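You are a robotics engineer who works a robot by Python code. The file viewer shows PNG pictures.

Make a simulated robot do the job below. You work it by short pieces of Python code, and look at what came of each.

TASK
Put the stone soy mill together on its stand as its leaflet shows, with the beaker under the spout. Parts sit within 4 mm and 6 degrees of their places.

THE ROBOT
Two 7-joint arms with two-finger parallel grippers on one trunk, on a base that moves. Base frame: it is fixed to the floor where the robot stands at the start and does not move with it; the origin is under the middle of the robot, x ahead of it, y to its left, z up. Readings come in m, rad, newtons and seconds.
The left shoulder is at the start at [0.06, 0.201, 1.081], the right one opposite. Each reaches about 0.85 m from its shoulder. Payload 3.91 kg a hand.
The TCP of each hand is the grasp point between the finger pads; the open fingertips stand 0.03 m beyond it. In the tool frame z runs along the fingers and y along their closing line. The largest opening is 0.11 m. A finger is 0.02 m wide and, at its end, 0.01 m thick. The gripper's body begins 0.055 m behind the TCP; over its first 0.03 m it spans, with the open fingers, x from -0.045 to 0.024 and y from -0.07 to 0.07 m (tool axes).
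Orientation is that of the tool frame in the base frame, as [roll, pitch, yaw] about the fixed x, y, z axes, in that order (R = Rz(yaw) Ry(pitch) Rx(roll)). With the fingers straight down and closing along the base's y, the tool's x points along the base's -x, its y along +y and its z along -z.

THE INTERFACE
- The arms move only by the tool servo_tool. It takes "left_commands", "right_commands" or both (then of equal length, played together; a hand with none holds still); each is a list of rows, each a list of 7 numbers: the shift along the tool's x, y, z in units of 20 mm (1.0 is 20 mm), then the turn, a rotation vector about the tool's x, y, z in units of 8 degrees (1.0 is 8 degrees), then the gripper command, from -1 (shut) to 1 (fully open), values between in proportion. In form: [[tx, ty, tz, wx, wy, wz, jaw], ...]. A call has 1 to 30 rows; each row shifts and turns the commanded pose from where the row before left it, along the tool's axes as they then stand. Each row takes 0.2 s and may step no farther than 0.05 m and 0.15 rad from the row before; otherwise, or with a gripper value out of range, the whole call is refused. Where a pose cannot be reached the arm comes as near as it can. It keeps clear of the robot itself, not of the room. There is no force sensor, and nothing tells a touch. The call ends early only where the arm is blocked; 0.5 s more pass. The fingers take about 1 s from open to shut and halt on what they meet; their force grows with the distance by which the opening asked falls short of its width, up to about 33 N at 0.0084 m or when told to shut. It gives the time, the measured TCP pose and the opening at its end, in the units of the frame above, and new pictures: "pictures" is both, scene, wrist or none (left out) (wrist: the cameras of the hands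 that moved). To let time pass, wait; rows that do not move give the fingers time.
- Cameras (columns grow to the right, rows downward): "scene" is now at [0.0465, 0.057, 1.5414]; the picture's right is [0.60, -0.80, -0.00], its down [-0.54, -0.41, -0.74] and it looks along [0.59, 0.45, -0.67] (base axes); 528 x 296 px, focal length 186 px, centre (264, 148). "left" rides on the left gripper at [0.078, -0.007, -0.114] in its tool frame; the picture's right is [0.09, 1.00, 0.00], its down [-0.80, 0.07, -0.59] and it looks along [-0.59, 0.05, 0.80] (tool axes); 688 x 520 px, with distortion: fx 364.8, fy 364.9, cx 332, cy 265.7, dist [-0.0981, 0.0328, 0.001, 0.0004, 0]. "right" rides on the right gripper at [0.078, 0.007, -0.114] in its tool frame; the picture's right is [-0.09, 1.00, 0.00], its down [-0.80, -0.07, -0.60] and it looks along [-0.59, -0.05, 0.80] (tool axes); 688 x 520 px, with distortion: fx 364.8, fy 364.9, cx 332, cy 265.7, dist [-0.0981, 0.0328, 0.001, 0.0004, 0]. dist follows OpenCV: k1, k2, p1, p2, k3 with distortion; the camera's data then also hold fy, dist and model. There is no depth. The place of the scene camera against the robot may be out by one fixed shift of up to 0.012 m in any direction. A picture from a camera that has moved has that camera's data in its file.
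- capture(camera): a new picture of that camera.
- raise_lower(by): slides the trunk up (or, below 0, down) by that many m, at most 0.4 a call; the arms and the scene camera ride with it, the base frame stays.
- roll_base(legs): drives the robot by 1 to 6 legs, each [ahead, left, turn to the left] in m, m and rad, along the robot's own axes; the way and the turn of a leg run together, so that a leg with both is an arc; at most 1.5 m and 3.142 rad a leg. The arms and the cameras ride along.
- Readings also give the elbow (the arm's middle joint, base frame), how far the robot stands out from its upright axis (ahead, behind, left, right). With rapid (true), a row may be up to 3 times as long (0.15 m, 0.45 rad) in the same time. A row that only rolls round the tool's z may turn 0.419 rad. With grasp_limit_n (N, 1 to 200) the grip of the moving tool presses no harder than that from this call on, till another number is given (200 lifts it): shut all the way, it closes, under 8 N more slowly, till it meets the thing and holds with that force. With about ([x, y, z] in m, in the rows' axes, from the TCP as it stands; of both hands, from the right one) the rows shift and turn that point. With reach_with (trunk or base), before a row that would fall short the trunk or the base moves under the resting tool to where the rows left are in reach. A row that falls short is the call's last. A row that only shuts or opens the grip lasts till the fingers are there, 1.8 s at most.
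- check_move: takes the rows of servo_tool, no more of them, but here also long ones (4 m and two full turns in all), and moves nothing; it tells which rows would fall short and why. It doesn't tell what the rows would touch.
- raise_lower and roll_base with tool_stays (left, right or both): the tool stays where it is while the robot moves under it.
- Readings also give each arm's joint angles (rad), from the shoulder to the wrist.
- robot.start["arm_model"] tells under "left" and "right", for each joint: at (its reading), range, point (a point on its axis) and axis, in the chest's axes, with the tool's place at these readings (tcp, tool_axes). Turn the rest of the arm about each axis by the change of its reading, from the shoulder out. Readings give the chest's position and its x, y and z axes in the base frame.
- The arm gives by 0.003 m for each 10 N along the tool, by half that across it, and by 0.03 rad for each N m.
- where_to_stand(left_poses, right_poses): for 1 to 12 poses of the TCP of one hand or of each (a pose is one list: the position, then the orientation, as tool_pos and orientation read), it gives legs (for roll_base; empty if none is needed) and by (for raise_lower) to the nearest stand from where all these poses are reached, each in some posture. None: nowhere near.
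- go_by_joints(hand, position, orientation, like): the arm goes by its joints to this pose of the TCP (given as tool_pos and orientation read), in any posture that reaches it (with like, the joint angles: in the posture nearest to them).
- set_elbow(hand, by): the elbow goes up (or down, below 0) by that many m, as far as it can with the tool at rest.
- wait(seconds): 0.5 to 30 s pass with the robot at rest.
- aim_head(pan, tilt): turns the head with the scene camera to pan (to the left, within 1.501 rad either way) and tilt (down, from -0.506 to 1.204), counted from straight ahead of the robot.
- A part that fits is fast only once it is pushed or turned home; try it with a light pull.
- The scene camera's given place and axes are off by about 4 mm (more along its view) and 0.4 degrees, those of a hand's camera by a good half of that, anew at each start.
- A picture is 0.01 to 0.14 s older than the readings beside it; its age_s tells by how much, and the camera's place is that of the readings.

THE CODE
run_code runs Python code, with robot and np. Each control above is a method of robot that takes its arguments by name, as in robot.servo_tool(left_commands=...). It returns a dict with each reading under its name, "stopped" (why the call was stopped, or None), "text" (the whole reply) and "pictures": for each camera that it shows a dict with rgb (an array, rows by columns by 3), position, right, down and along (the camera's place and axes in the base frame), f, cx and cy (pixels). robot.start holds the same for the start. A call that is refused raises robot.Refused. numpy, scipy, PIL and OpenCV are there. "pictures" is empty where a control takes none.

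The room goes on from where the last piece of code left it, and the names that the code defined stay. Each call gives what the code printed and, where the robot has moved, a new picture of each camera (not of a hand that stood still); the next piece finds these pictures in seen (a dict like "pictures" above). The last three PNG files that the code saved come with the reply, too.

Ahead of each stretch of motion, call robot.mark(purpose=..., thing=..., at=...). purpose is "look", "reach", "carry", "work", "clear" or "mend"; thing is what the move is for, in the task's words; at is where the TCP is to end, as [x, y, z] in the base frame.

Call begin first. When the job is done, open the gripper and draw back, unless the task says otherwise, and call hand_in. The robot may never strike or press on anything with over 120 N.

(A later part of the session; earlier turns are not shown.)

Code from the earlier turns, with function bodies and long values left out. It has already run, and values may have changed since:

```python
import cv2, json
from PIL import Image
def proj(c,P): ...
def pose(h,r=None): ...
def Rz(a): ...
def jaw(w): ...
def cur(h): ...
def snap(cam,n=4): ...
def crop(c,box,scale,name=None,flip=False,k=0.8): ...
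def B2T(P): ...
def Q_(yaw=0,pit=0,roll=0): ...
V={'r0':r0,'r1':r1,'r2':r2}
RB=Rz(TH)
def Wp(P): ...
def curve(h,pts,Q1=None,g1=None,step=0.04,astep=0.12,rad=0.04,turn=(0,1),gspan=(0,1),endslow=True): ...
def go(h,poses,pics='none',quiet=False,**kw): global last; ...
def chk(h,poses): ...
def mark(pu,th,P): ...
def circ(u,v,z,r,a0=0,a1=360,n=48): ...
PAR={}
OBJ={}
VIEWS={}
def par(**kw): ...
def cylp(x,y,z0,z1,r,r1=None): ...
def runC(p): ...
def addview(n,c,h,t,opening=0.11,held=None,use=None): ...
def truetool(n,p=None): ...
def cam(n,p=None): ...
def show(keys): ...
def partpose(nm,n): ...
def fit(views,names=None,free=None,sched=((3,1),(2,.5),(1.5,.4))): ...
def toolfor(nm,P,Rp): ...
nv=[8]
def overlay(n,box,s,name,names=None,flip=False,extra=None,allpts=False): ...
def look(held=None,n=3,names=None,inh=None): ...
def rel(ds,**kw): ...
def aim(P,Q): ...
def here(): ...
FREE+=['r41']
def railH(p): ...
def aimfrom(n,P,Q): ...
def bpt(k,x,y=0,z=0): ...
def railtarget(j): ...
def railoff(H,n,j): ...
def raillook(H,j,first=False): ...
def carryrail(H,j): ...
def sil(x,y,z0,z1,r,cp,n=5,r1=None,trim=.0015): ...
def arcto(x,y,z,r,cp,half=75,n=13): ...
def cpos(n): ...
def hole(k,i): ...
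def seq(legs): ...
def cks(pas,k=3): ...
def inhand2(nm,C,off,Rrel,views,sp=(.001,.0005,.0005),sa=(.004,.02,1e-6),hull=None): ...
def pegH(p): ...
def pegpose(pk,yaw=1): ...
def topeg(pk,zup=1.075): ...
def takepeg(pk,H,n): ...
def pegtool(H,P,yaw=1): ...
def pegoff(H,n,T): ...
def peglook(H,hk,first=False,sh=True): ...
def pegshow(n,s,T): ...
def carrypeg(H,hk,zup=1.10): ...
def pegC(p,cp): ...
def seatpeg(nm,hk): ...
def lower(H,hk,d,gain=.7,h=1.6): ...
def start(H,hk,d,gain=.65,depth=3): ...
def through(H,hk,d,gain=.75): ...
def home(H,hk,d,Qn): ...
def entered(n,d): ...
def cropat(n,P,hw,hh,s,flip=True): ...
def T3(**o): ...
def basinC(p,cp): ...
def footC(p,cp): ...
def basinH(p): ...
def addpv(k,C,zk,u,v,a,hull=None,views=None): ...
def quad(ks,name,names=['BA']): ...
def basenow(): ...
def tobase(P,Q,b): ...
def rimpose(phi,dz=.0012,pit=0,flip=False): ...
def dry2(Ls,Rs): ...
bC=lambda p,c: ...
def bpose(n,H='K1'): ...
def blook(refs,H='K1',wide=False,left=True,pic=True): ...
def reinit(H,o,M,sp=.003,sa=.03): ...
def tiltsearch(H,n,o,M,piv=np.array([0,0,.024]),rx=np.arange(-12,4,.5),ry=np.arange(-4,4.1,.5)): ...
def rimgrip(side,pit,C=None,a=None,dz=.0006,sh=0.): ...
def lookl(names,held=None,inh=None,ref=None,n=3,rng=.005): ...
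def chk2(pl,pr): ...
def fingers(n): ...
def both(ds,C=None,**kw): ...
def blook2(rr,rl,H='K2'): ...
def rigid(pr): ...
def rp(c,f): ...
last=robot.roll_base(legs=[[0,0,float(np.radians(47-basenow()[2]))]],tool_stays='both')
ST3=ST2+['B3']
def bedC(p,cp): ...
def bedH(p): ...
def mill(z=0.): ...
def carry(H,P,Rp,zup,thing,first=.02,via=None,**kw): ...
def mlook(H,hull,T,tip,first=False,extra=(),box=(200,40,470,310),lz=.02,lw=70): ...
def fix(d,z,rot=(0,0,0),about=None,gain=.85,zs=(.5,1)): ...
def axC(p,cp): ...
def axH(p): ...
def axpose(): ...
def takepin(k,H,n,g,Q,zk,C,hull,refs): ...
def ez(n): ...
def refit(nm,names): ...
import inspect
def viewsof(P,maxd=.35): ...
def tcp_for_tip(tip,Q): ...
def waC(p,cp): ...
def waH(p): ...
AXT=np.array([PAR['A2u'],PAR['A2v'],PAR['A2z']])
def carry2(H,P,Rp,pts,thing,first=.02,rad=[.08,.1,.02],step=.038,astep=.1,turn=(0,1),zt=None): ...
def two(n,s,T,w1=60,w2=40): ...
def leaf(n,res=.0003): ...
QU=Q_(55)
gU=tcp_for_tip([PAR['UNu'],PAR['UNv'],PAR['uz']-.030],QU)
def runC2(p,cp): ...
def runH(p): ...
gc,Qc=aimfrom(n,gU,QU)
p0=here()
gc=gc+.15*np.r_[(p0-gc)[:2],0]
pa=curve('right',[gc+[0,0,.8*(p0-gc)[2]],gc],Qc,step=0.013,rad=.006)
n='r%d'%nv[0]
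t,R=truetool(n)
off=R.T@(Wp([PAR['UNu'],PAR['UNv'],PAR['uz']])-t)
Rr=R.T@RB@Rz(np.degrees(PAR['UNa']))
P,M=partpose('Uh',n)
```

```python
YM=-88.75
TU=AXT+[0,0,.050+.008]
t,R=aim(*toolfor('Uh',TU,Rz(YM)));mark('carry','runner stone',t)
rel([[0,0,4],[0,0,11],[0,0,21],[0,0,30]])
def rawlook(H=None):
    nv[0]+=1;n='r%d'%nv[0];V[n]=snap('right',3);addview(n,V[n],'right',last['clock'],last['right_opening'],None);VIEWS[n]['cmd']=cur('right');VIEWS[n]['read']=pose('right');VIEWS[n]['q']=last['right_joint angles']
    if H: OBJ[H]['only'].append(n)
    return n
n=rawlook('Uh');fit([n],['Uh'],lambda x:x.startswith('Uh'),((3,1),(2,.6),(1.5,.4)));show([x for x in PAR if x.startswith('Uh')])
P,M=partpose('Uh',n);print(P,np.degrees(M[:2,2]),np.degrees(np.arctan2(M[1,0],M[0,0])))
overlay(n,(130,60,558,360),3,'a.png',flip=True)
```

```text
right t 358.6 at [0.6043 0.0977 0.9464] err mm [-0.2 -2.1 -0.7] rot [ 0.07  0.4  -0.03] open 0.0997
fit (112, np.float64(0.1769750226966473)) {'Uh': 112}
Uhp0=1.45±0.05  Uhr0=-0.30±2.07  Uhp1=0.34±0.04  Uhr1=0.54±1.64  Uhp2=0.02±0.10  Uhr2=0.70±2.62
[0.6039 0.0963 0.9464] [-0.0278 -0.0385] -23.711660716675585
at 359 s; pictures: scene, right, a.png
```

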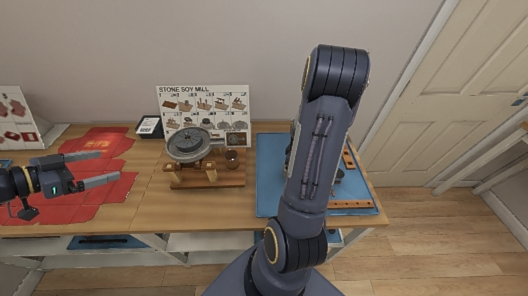

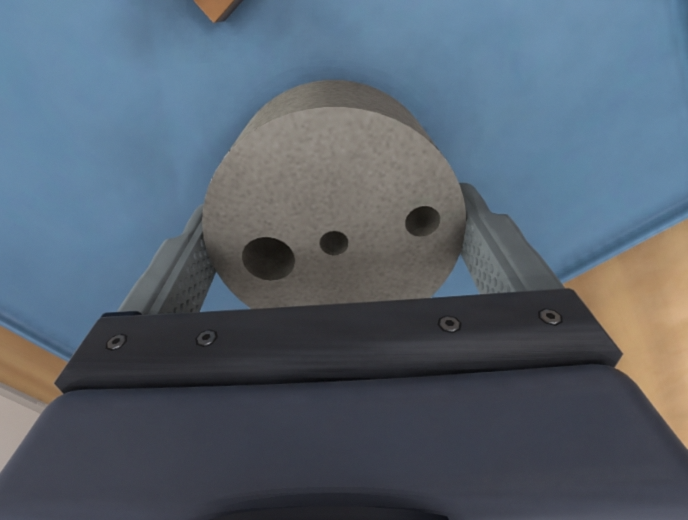

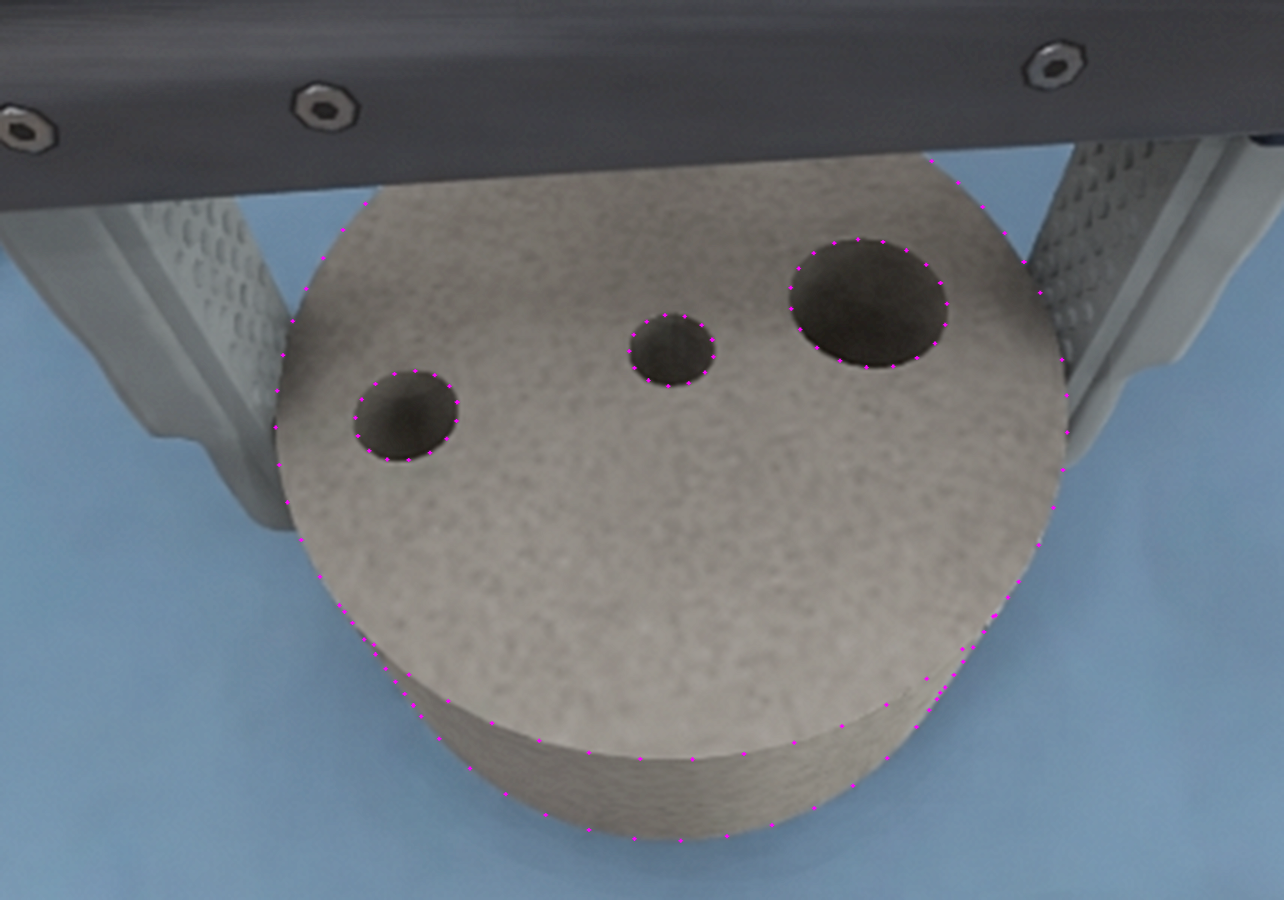

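```python
t,R=aim(*toolfor('Uh',TU,Rz(YM)));p0=here()
pa=curve('right',[[p0[0],p0[1]+.01,1.10],[.632,.28,1.178],[t[0],t[1],1.178],t],R,rad=[.1,.08,.018],step=.03,astep=.08,turn=(0,.85))
print(t,len(pa));print(np.array([B2T(x[0]) for x in pa]).round(3))
if chk('right',pa):
    go('right',pa);print(last['right_joint angles'])
    n,s,d=mlook('Uh',runH,AXT,[0,0,-PAR['uH']],first=True,box=(130,10,540,330),lz=.015,lw=85)
    show([x for x in PAR if x.startswith('Uh')])
```

```text
[0.6616 0.5139 1.1493] 21
[[0.605 0.101 0.962]
 [0.605 0.103 0.99 ]
 [0.605 0.105 1.019]
 [0.605 0.112 1.047]
 [0.607 0.123 1.074]
 [0.609 0.139 1.098]
 [0.613 0.16  1.118]
 [0.617 0.184 1.134]
 [0.621 0.21  1.146]
 [0.625 0.236 1.157]
 [0.629 0.264 1.165]
 [0.633 0.292 1.172]
 [0.637 0.32  1.176]
 [0.641 0.349 1.178]
 [0.644 0.378 1.178]
 [0.648 0.406 1.178]
 [0.652 0.435 1.178]
 [0.655 0.464 1.178]
 [0.659 0.492 1.178]
 [0.662 0.514 1.164]
 [0.662 0.514 1.149]]
right t 363.9 at [0.6596 0.5114 1.1486] err mm [-2.  -2.5 -0.7] rot [0.18 0.44 0.08] open 0.0997
[-0.112, 0.658, -0.126, 1.035, -0.264, 1.457, 1.042]
fit (209, np.float64(0.2185411937835281)) {'D': 19, 'BN': 29, 'BE': 26, 'B3': 109, 'E2': 26}
r140 true [0.6601 0.5122 1.15  ] -cmd mm [-1.49 -1.64  0.62] rot [-0.06  0.5   0.03] noise [-0.3  0.2  0.8 -1.6 -1.9  0.5]
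fit (497, np.float64(0.2362604794155371)) {'A2': 13, 'B3': 158, 'BF': 45, 'BN': 95, 'D': 10, 'E2': 58, 'Q3': 8, 'RL': 28, 'RR': 11, 'S2': 15, 'S3': 33, 'W2': 23}
t140 true [0.4579 0.6826 1.1653] -cmd mm [-2.14  2.57  0.32] rot [0.1  0.23 0.28] noise [ 0.7 -0.4  0.4  0.2  1.7 -1.5]
fit (900, np.float64(0.2151764820056985)) {'A2': 13, 'B3': 246, 'BE': 24, 'BF': 48, 'BN': 115, 'D': 19, 'E2': 80, 'Q3': 8, 'RL': 24, 'RR': 12, 'S2': 15, 'S3': 32, 'Uh': 241, 'W2': 23}
off [ 0.92 -0.72  7.07] lean [ 0.51 -0.26] yaw -88.6
Uhp0=1.38±0.05  Uhr0=-2.38±1.71  Uhp1=0.37±0.04  Uhr1=1.74±1.57  Uhp2=-0.06±0.10  Uhr2=-0.73±2.62
at 364 s; pictures: scene, right, a.png
```

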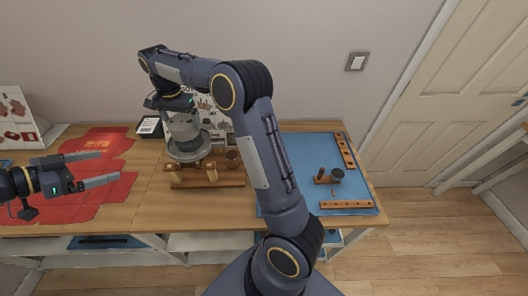

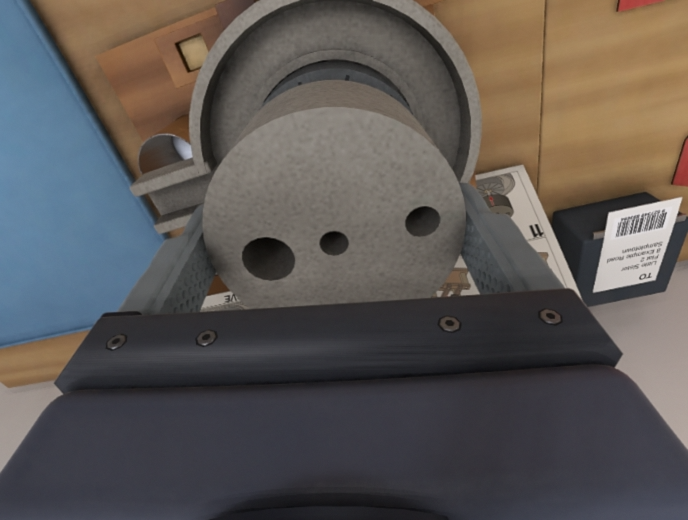

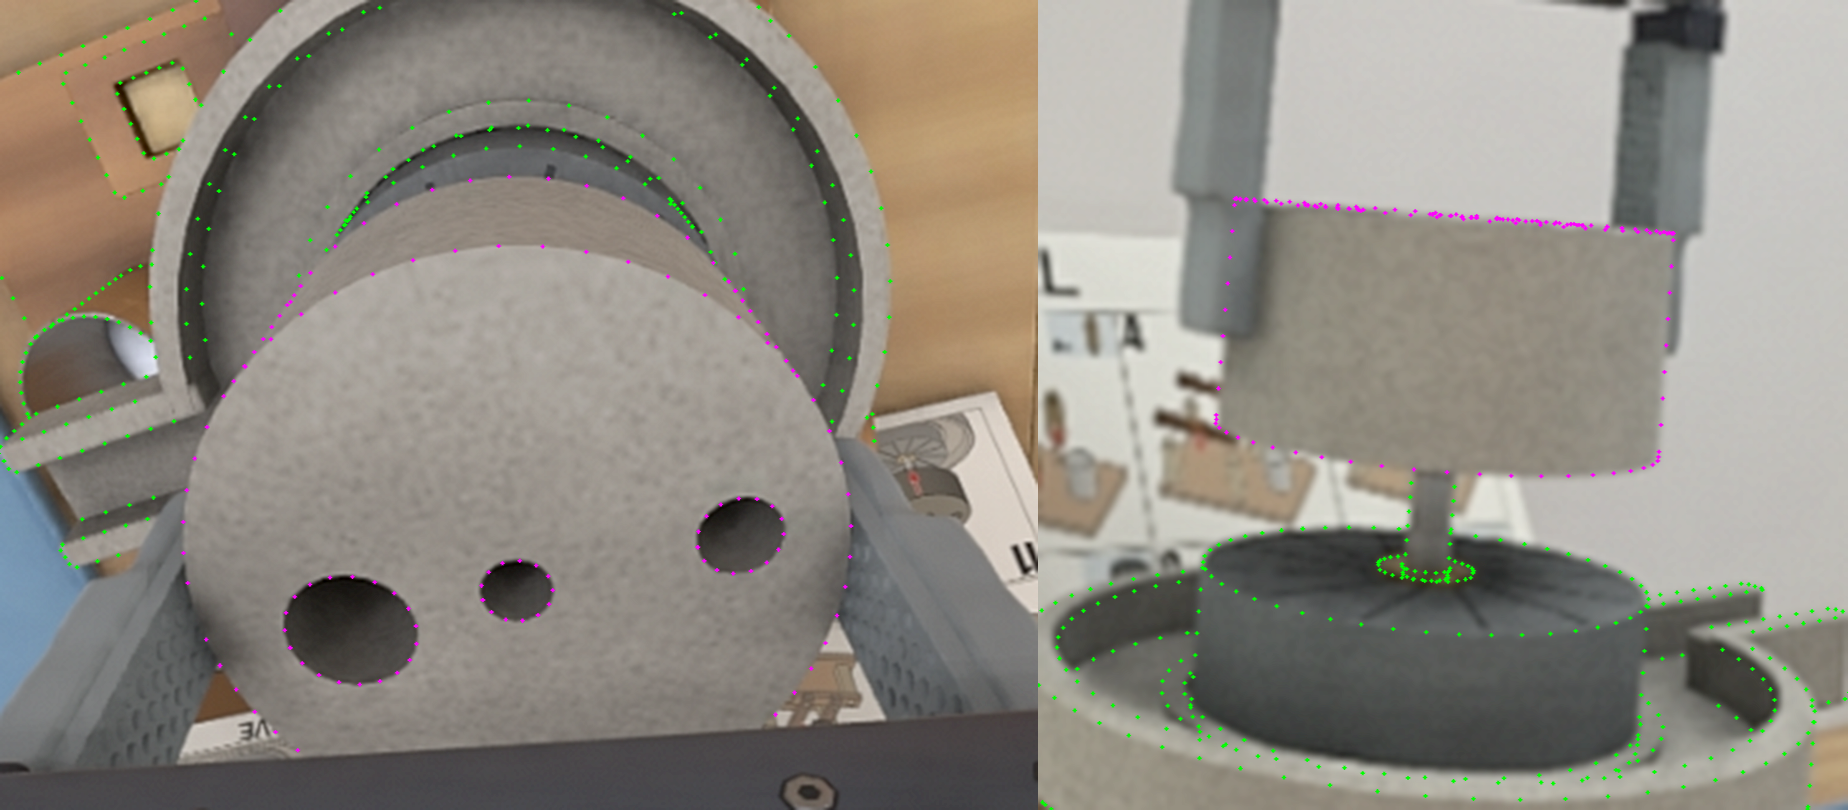

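```python
mark('carry','runner stone',here()+[-.001,.0007,-.029])
e=B2T(truetool(n)[0]-cur('right')[0])
fix(d,5.8,rot=(-.2,-.42,-.1),about=AXT+d/1000-e,gain=.75,zs=(.45,1))
n,s,d=mlook('Uh',runH,AXT,[0,0,-PAR['uH']],box=(130,10,540,330),lz=.01,lw=85)
```

```text
right t 364.8 at [0.6614 0.5132 1.1425] err mm [ 0.9 -1.4 -1.1] rot [0.1  0.62 0.18] open 0.0997
fit (204, np.float64(0.2745547846901114)) {'D': 20, 'BN': 27, 'BE': 27, 'B3': 109, 'E2': 21}
r141 true [0.6594 0.5137 1.1442] -cmd mm [-1.11 -0.94  0.61] rot [0.07 0.47 0.15] noise [ 0.6  0.9  0.9 -1.4 -1.4 -0.4]
fit (489, np.float64(0.24936869810313314)) {'A2': 9, 'B3': 155, 'BF': 46, 'BN': 94, 'D': 10, 'E2': 56, 'Q3': 8, 'RL': 28, 'RR': 11, 'S2': 16, 'S3': 33, 'W2': 23}
t141 true [0.458  0.6827 1.1651] -cmd mm [-2.    2.66  0.14] rot [0.1  0.22 0.28] noise [ 0.7 -0.5  0.4  0.   1.5 -1.6]
fit (858, np.float64(0.23829506747845358)) {'A2': 9, 'B3': 254, 'BE': 24, 'BF': 49, 'BN': 112, 'D': 20, 'E2': 69, 'Q3': 8, 'RL': 24, 'RR': 11, 'S2': 16, 'S3': 33, 'Uh': 206, 'W2': 23}
off [0.62 0.67 1.3 ] lean [ 0.03 -0.17] yaw -88.59
at 365 s; pictures: scene, right, a.png
```

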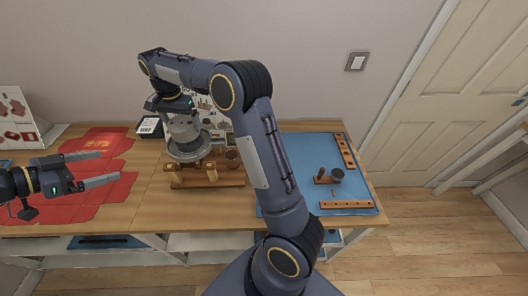

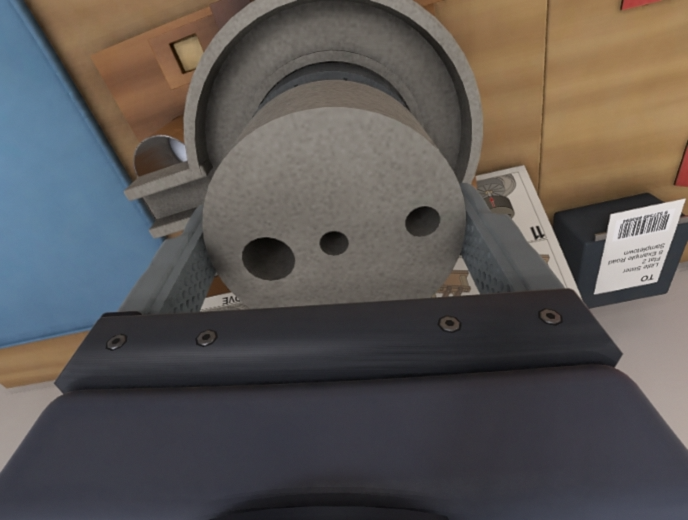

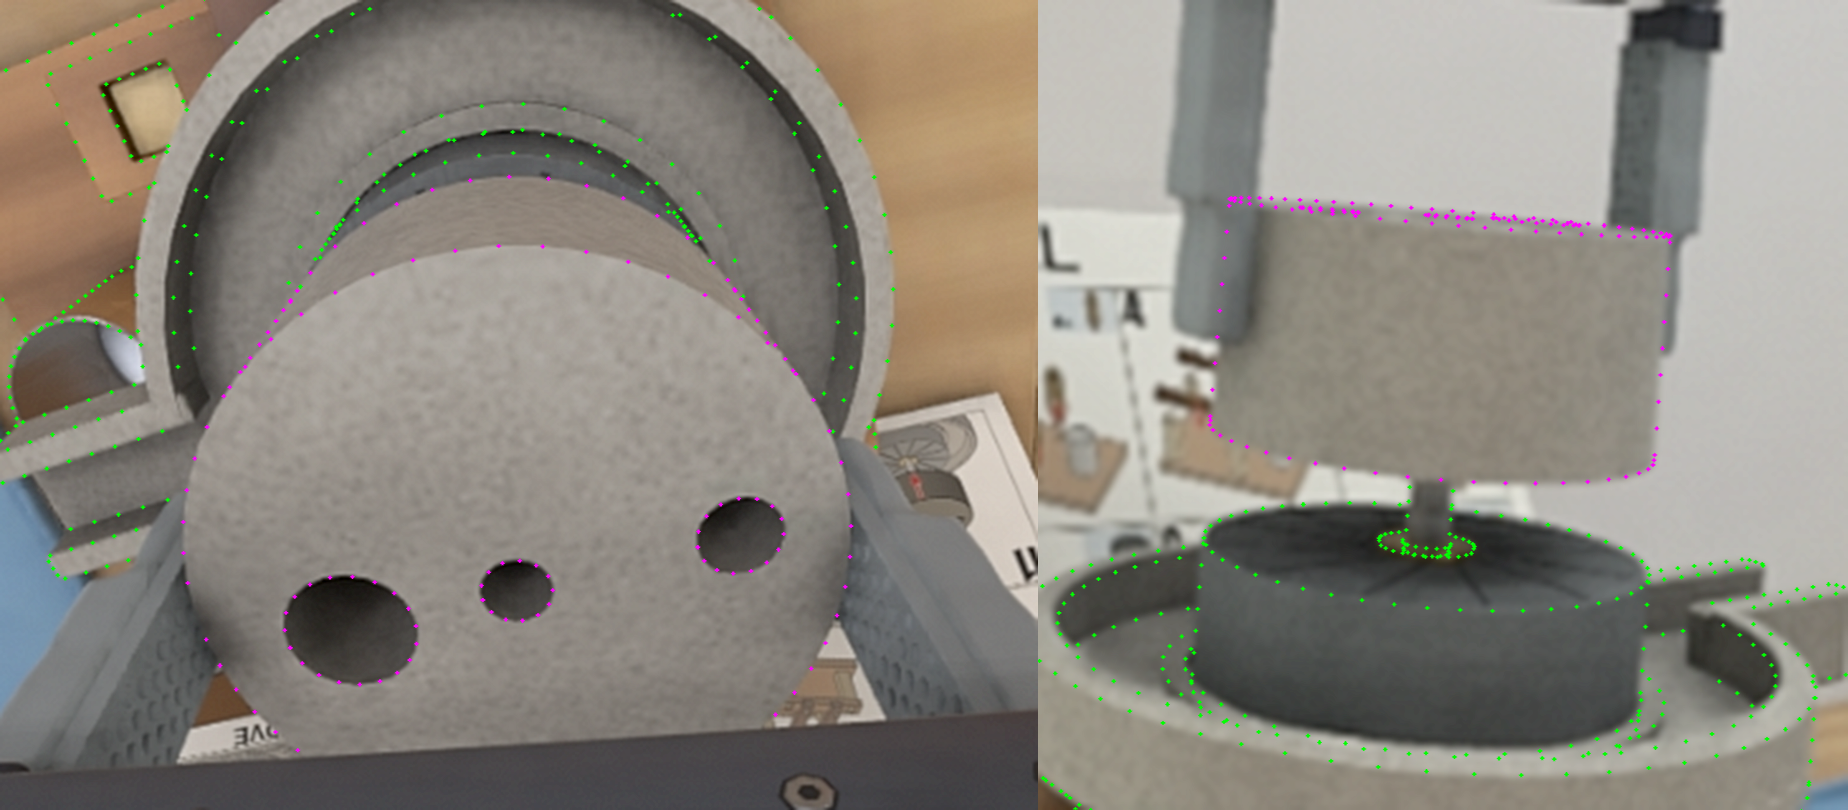

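```python
fix(d+[0,.2,0],8,gain=.7,zs=(.25,.6,1))
n,s,d=mlook('Uh',runH,AXT,[0,0,-PAR['uH']],box=(130,10,540,330),lz=.005,lw=85)
```

```text
right t 365.9 at [0.6594 0.5121 1.1346] err mm [-0.7 -1.9 -1. ] rot [0.09 0.57 0.18] open 0.0997
fit (184, np.float64(0.2687752231924257)) {'D': 19, 'BN': 30, 'BE': 27, 'B3': 108}
r142 true [0.6585 0.5133 1.136 ] -cmd mm [-1.63 -0.73  0.41] rot [0.06 0.45 0.14] noise [-0.1 -0.2  0.4 -0.2 -0.8 -0.7]
fit (467, np.float64(0.25996268101218534)) {'B3': 156, 'BF': 46, 'BN': 94, 'D': 10, 'E2': 46, 'Q3': 8, 'RL': 28, 'RR': 11, 'S2': 16, 'S3': 33, 'W2': 19}
t142 true [0.458  0.6826 1.1651] -cmd mm [-2.    2.62  0.11] rot [0.1  0.22 0.29] noise [ 0.7 -0.6  0.3  0.1  1.5 -1.4]
fit (799, np.float64(0.22667925145052345)) {'B3': 245, 'BE': 21, 'BF': 48, 'BN': 115, 'D': 25, 'E2': 42, 'Q3': 8, 'RL': 24, 'RR': 11, 'S2': 16, 'S3': 34, 'Uh': 187, 'W2': 23}
off [-0.27  0.31 -7.26] lean [ 0.03 -0.1 ] yaw -88.59
at 366 s; pictures: scene, right, a.png
```

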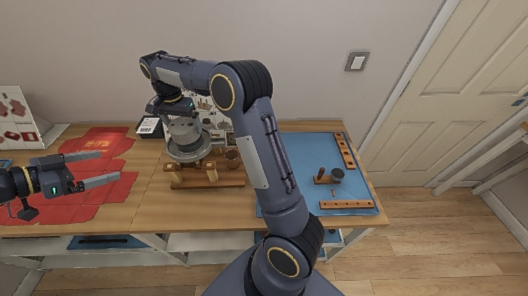

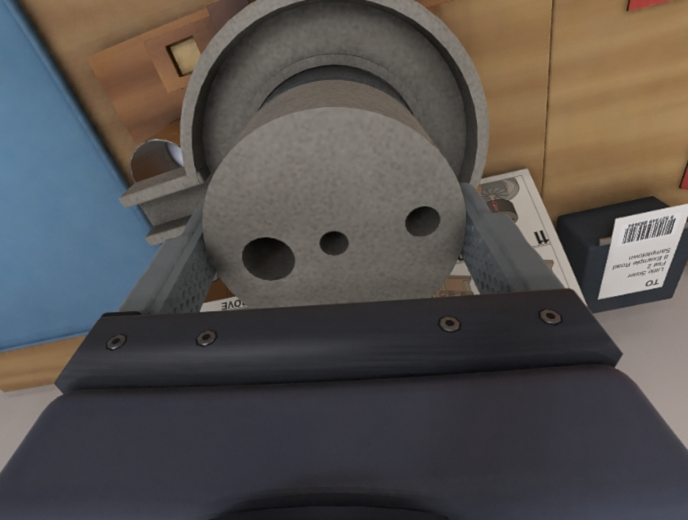

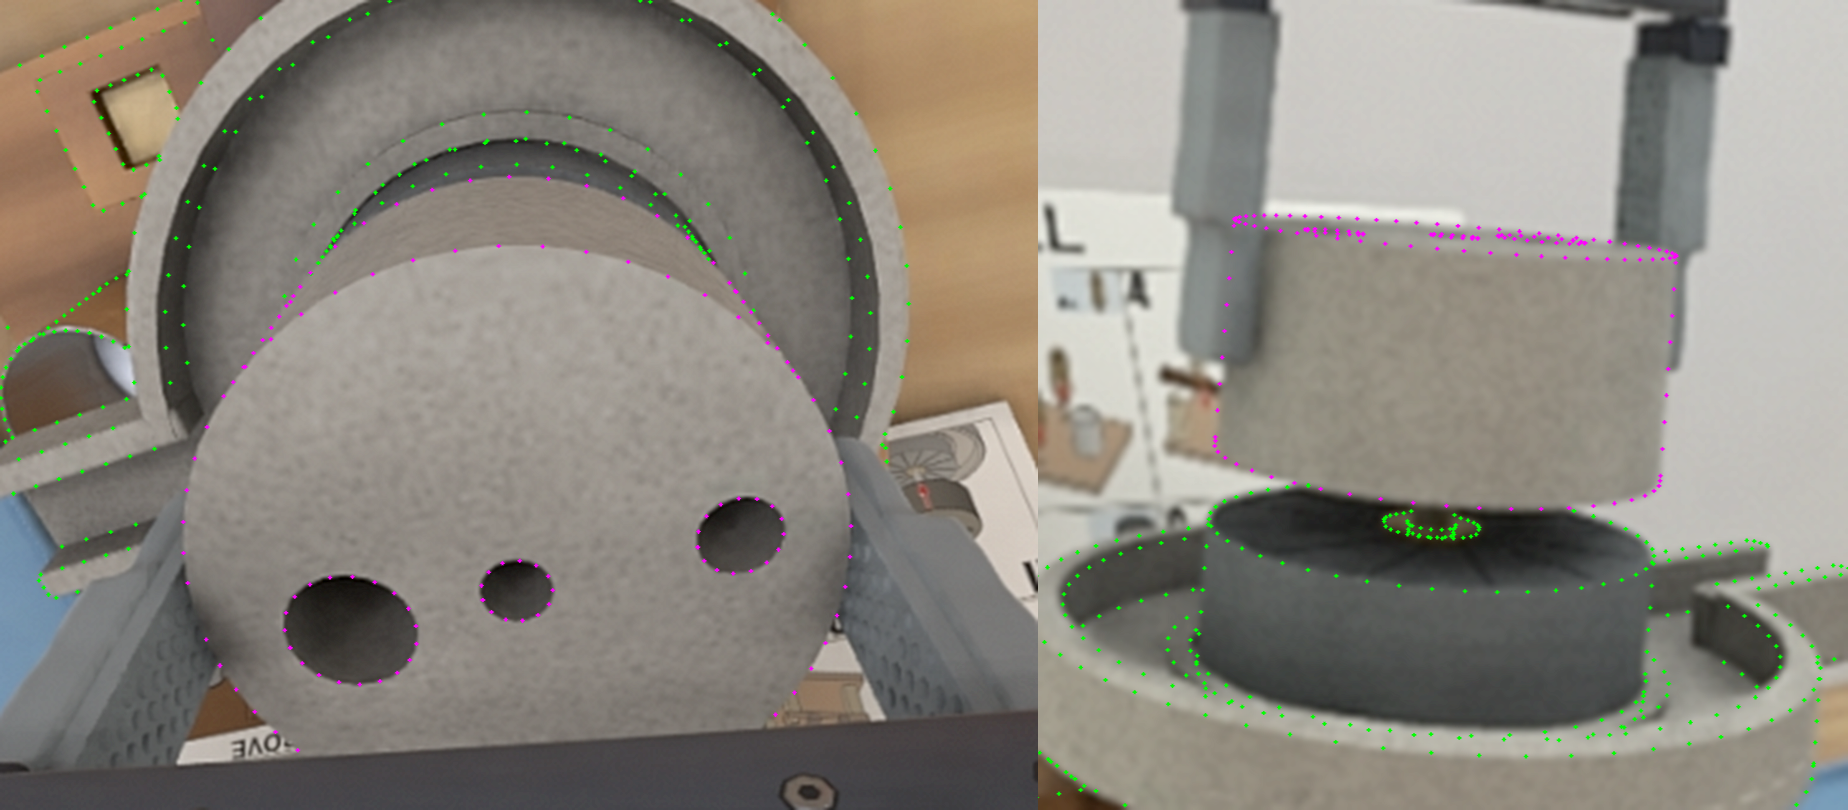

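```python
fix(d,17.2,gain=.4,zs=(.3,.6,.8,.92,1))
n,s,d=mlook('Uh',runH,AXT,[0,0,-PAR['uH']],first=True,box=(130,10,540,330),lz=-.005,lw=85);show([x for x in PAR if x.startswith('Uh')])
```

```text
right t 367.0 at [0.6586 0.5133 1.1195] err mm [-1.6 -0.6  1.1] rot [0.19 0.43 0.12] open 0.0997
fit (160, np.float64(0.3749966295066655)) {'D': 20, 'BN': 30, 'BE': 26, 'B3': 84}
r143 true [0.6592 0.512  1.1196] -cmd mm [-0.99 -1.89  1.24] rot [0.14 0.53 0.04] noise [-0.3 -0.3 -0.9  0.4  0.6 -1.5]
fit (414, np.float64(0.2548389976590043)) {'B3': 161, 'BF': 40, 'BN': 96, 'D': 10, 'E2': 12, 'Q3': 8, 'RL': 27, 'RR': 11, 'S2': 15, 'S3': 34}
t143 true [0.4578 0.6824 1.1654] -cmd mm [-2.22  2.41  0.41] rot [0.12 0.21 0.29] noise [ 0.7 -0.6  0.4  0.3  1.6 -1.4]
fit (715, np.float64(0.24217115022674357)) {'B3': 219, 'BE': 25, 'BF': 43, 'BN': 115, 'D': 26, 'E2': 11, 'Q3': 8, 'RL': 25, 'RR': 11, 'S2': 15, 'S3': 32, 'Uh': 185}
off [  0.35  -0.96 -22.7 ] lean [ 0.11 -0.11] yaw -88.82
Uhp0=1.40±0.05  Uhr0=0.60±2.03  Uhp1=0.40±0.04  Uhr1=1.98±1.98  Uhp2=-0.10±0.10  Uhr2=0.47±2.75
at 367 s; pictures: scene, right, a.png
```

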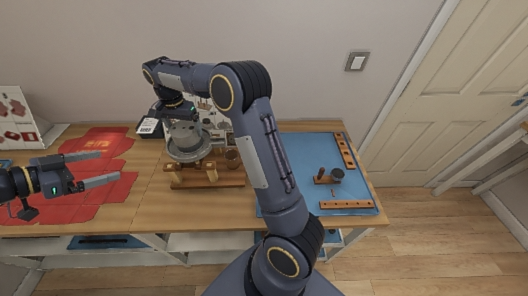

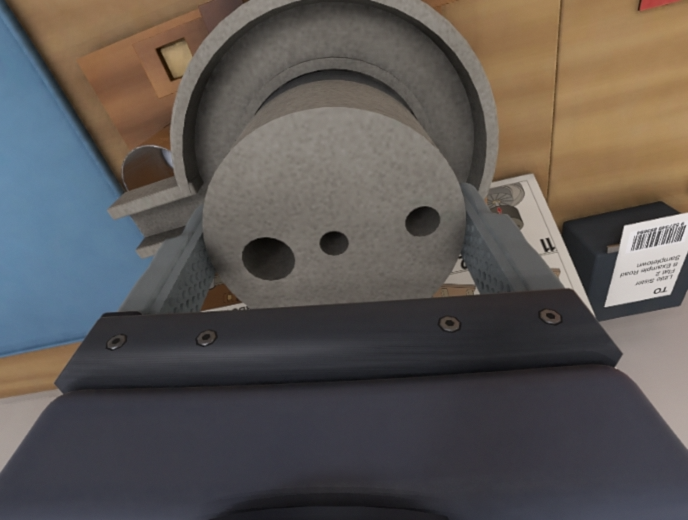

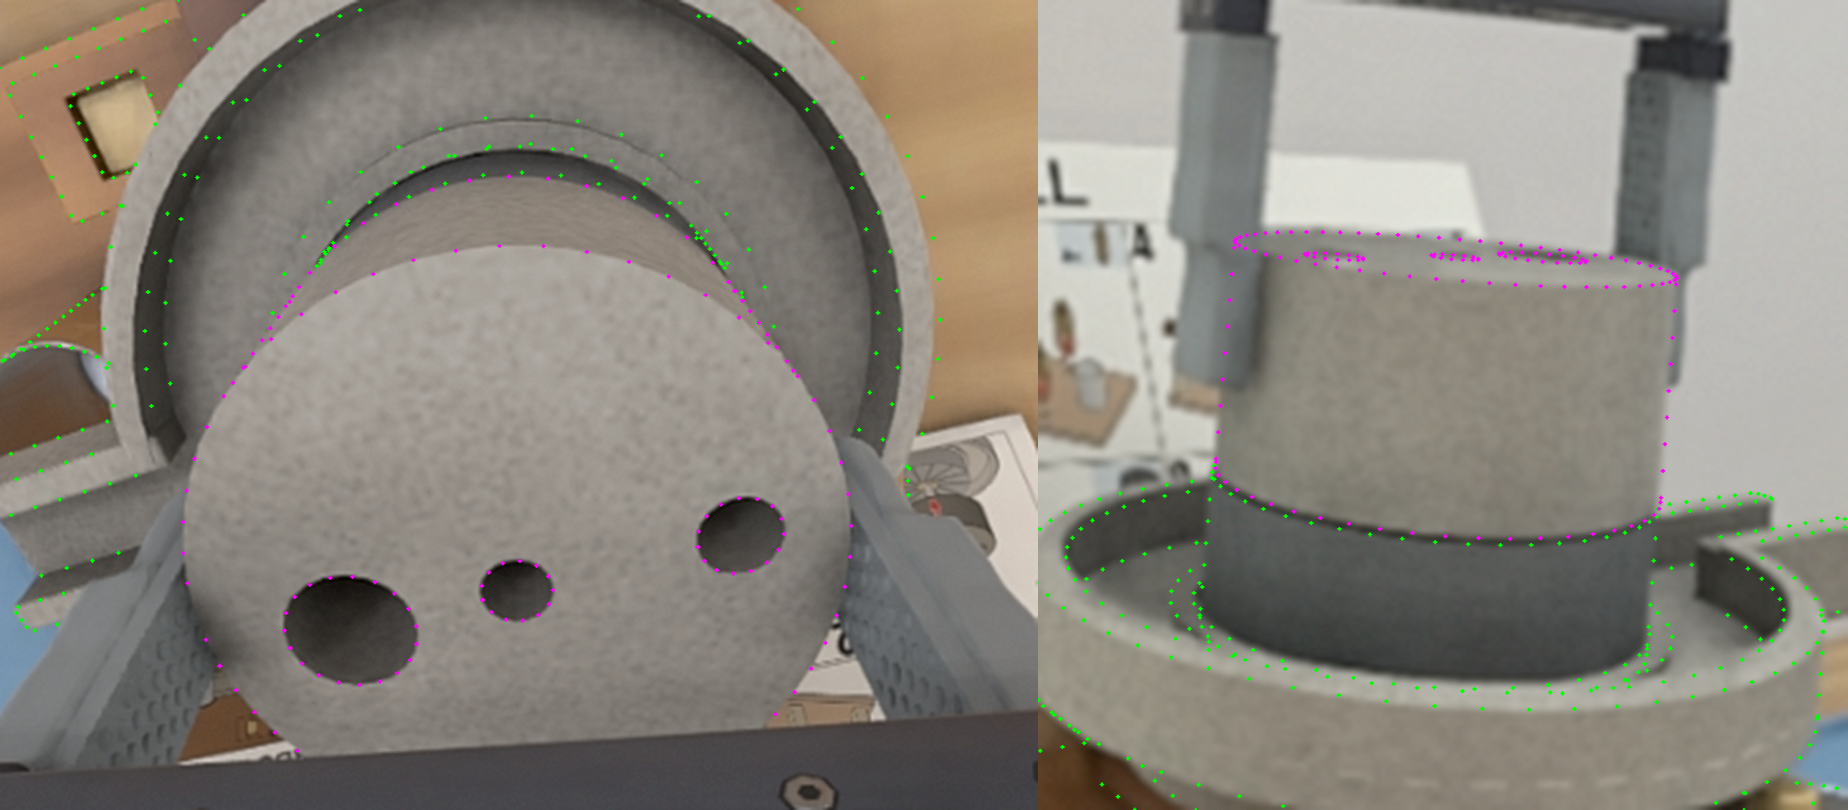

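```python
mark('clear','runner stone',here()+[0,0,.05]);p,R=cur('right')
go('right',[(p+[0,0,.0005],R,1.0)]*3+[(p+[0,0,.01],R,1.),(p+[0,0,.028],R,1.),(p+[0,0,.048],R,1.)])
par(U2z=(1.1205,.002));addpv('U2',runC2,'U2z',PAR['A2u']+.0003,PAR['A2v']-.0008,YM,runH,[last['clock']-1,1e9])
ST3.append('U2')
n=look(names=ST3);s=lookl(ST3,rng=.002);FREE.append(n)
fit([n,s],ST3,lambda k:k in('U2u','U2v','U2z','U2a') or k.startswith((n+'_',s+'_')),((2,.6),(1.5,.4),(1.2,.3)));show(['U2u','U2v','U2z','U2a','E2u','E2v','E2z'])
two(n,s,AXT+[0,0,.01],150,80)
show([k for k in PAR if k[0]=='f' or k[0]=='u' or k[0]=='h'][:30])
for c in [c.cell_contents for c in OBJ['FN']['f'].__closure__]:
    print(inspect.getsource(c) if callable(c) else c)
```

```text
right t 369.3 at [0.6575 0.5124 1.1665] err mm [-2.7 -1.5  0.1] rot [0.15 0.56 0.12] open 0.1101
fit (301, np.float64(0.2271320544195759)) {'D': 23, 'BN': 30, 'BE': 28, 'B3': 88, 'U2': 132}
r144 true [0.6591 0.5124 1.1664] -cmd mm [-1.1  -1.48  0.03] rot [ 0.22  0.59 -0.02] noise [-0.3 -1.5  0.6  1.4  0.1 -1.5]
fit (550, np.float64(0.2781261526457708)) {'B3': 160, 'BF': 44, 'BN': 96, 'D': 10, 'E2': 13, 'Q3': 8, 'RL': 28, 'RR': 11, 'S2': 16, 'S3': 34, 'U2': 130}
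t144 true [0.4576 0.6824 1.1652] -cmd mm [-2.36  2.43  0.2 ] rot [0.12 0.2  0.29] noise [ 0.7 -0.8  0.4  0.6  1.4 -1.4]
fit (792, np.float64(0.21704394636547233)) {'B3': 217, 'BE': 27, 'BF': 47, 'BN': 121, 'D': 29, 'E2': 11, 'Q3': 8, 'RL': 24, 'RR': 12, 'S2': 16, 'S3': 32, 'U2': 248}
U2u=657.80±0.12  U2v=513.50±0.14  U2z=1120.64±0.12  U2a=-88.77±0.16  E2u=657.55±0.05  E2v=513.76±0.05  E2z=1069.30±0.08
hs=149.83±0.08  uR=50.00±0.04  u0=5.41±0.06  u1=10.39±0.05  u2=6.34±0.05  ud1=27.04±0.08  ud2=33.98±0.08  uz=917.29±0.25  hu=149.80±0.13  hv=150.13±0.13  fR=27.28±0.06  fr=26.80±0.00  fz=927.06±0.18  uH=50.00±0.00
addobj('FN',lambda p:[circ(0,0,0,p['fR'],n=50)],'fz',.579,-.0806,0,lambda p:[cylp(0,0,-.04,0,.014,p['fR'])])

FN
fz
at 369 s; pictures: scene, right, a.png
```

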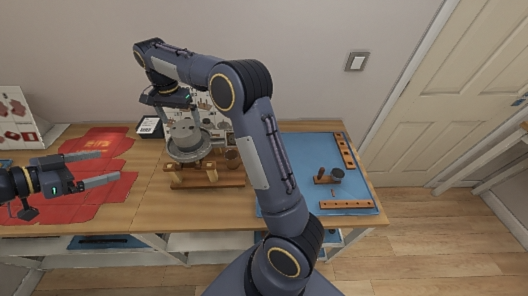

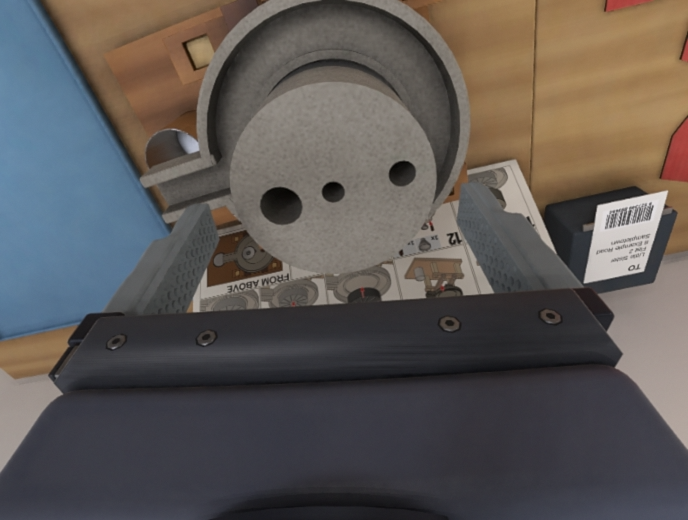

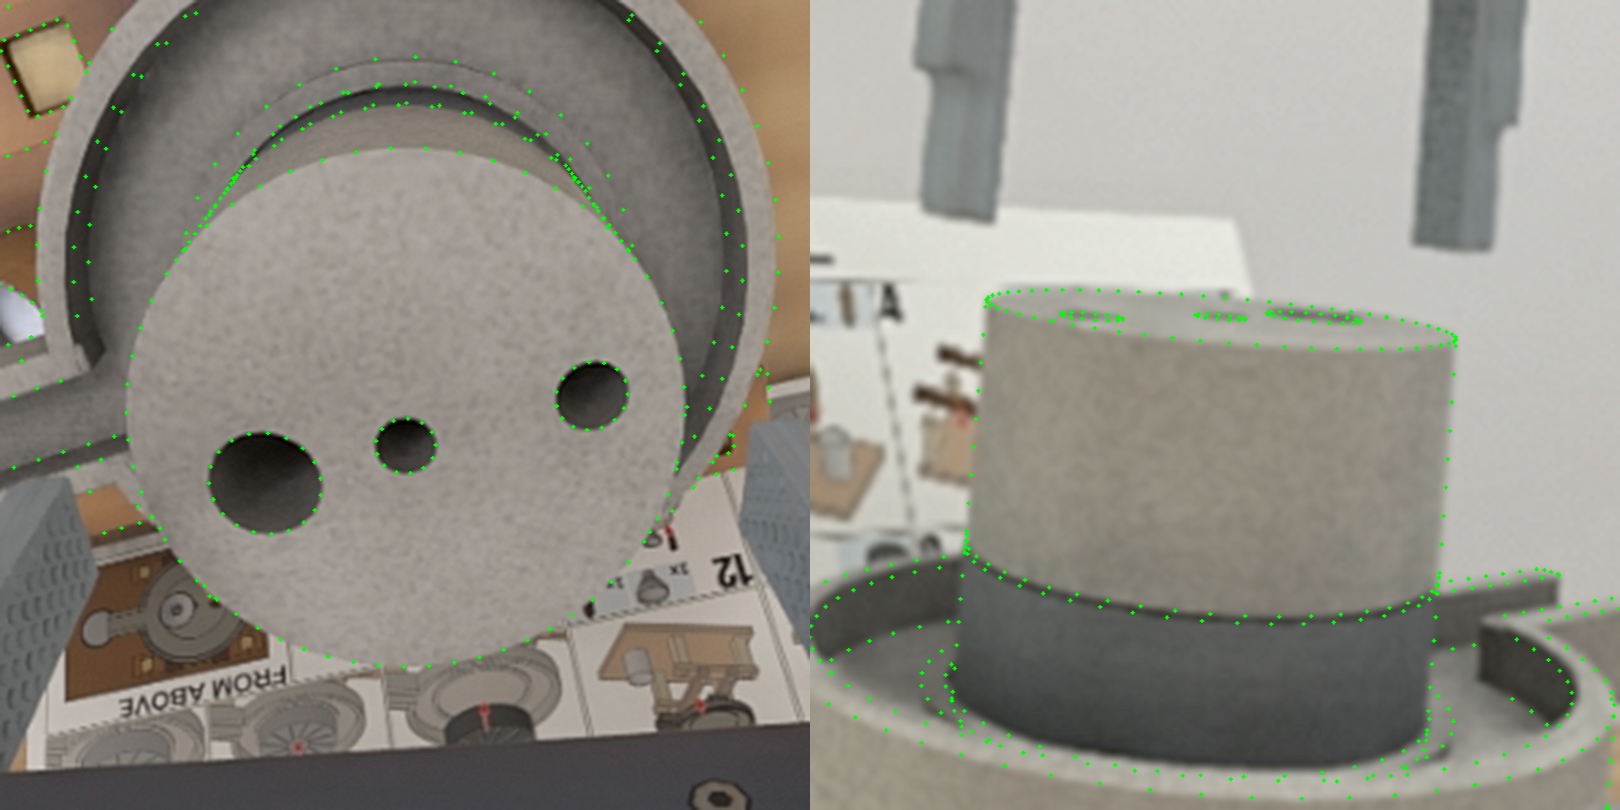

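```python
QF=Q_(35);gF=tcp_for_tip([PAR['FNu'],PAR['FNv'],PAR['fz']-.016],QF)
t,R=aim(gF+[0,0,.027],QF);p0=here()
pa=curve('right',[[.635,.33,1.17],[t[0],t[1],1.07],t],R,jaw(.07),rad=[.1,.07],step=.04,turn=(0,.85),gspan=(0.15,.7))
print(gF,t,len(pa));print(np.array([B2T(x[0]) for x in pa]).round(3))
if chk('right',pa):
    mark('reach','funnel',gF);go('right',pa);print(last['right_joint angles'])
    n=look(names=['PR','HO','FN','AX']);overlay(n,(130,40,600,340),3,'a.png',flip=True)
```

```text
[ 0.579  -0.0815  0.9411] [ 0.5788 -0.0795  0.9675] 19
[[ 0.658  0.495  1.167]
 [ 0.652  0.457  1.167]
 [ 0.647  0.419  1.168]
 [ 0.642  0.38   1.167]
 [ 0.637  0.342  1.165]
 [ 0.632  0.305  1.16 ]
 [ 0.626  0.267  1.154]
 [ 0.621  0.23   1.146]
 [ 0.616  0.193  1.136]
 [ 0.611  0.156  1.127]
 [ 0.606  0.119  1.118]
 [ 0.601  0.082  1.109]
 [ 0.596  0.044  1.1  ]
 [ 0.591  0.007  1.091]
 [ 0.586 -0.029  1.081]
 [ 0.581 -0.06   1.059]
 [ 0.579 -0.077  1.025]
 [ 0.579 -0.08   0.987]
 [ 0.579 -0.08   0.968]]
right t 373.5 at [ 0.5792 -0.0808  0.9683] err mm [ 0.3 -1.3  0.8] rot [-0.11  0.68  0.14] open 0.0703
[0.845, 0.342, -0.801, 1.82, 0.354, 0.756, -1.58]
fit (72, np.float64(0.32574413797463003)) {'FN': 38, 'HO': 15, 'PR': 19}
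r145 true [ 0.579  -0.0824  0.9688] -cmd mm [ 0.11 -2.93  1.25] rot [-0.08  0.51  0.18] noise [ 1.5  0.3  0.4 -1.  -0.2  0.6]
at 373 s; pictures: scene, right, a.png
```

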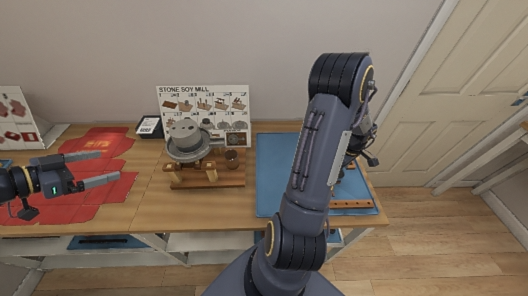

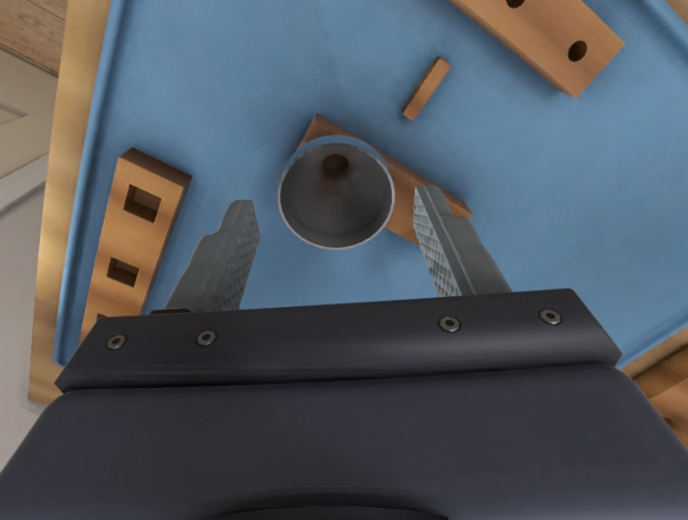

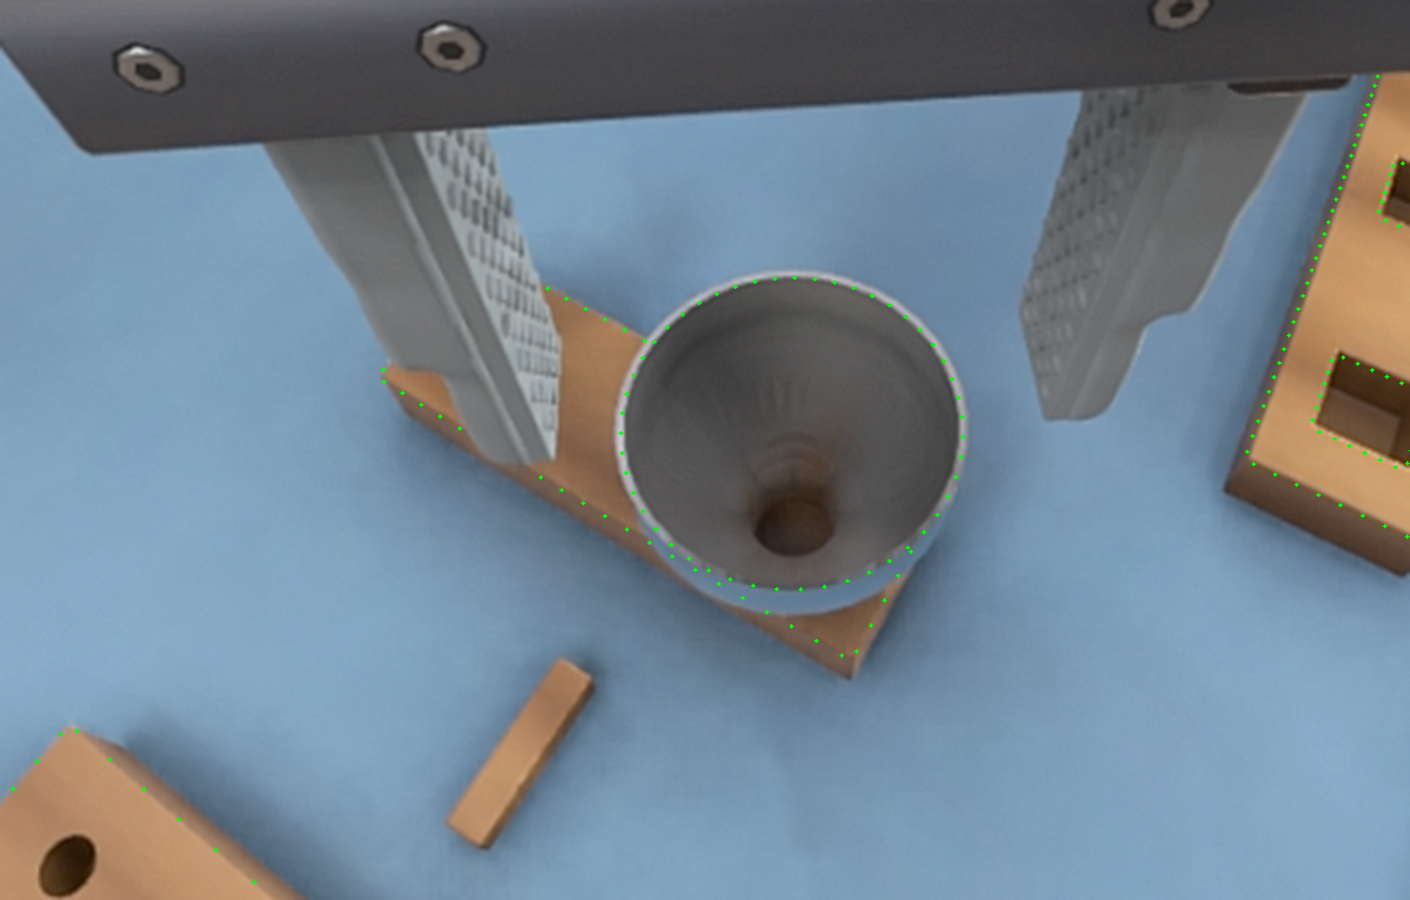

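```python
ex=[circ(.5783,-.010,z,.011,n=17) for z in (.89,.92,.955)]
a=overlay(n,(330,140,560,340),4,None,flip=True,extra=ex)
s=lookl(ST3,rng=.002);c=cam(s);uv=proj(c,Wp(np.array([[.579,-.04,.93]])))[0].round().astype(int);print(uv)
b=overlay(s,(max(uv[0]-50,0),uv[1]-50,max(uv[0]-50,0)+100,uv[1]+50),8,None,names=['HO','FN'],flip=True)
Image.fromarray(np.hstack([a,b])).save('a.png')
ims=[]
for k,w in [('t144',26),('t104',30),('r129',60),('r47',110)]:
    c=cam(k);uv=proj(c,Wp(np.array([[.579,-.081,.905]])))[0].round().astype(int);x0=max(uv[0]-w,0);y0=max(uv[1]-w,0)
    ims.append(cv2.resize(crop(c,(x0,y0,x0+2*w,y0+2*w),600/(2*w),None,flip=True),(600,600)))
Image.fromarray(np.vstack([np.hstack(ims[:2]),np.hstack(ims[2:])])).save('b.png')
```

```text
fit (545, np.float64(0.25481937915483344)) {'B3': 157, 'BF': 45, 'BN': 99, 'D': 10, 'E2': 11, 'Q3': 8, 'RL': 27, 'RR': 11, 'S2': 14, 'S3': 34, 'U2': 129}
t145 true [0.4582 0.6817 1.1654] -cmd mm [-1.81  1.75  0.43] rot [0.16 0.24 0.29] noise [ 0.6 -0.6  0.4  0.5  1.6 -1.3]
[74 83]
at 373 s; pictures: a.png, b.png
```

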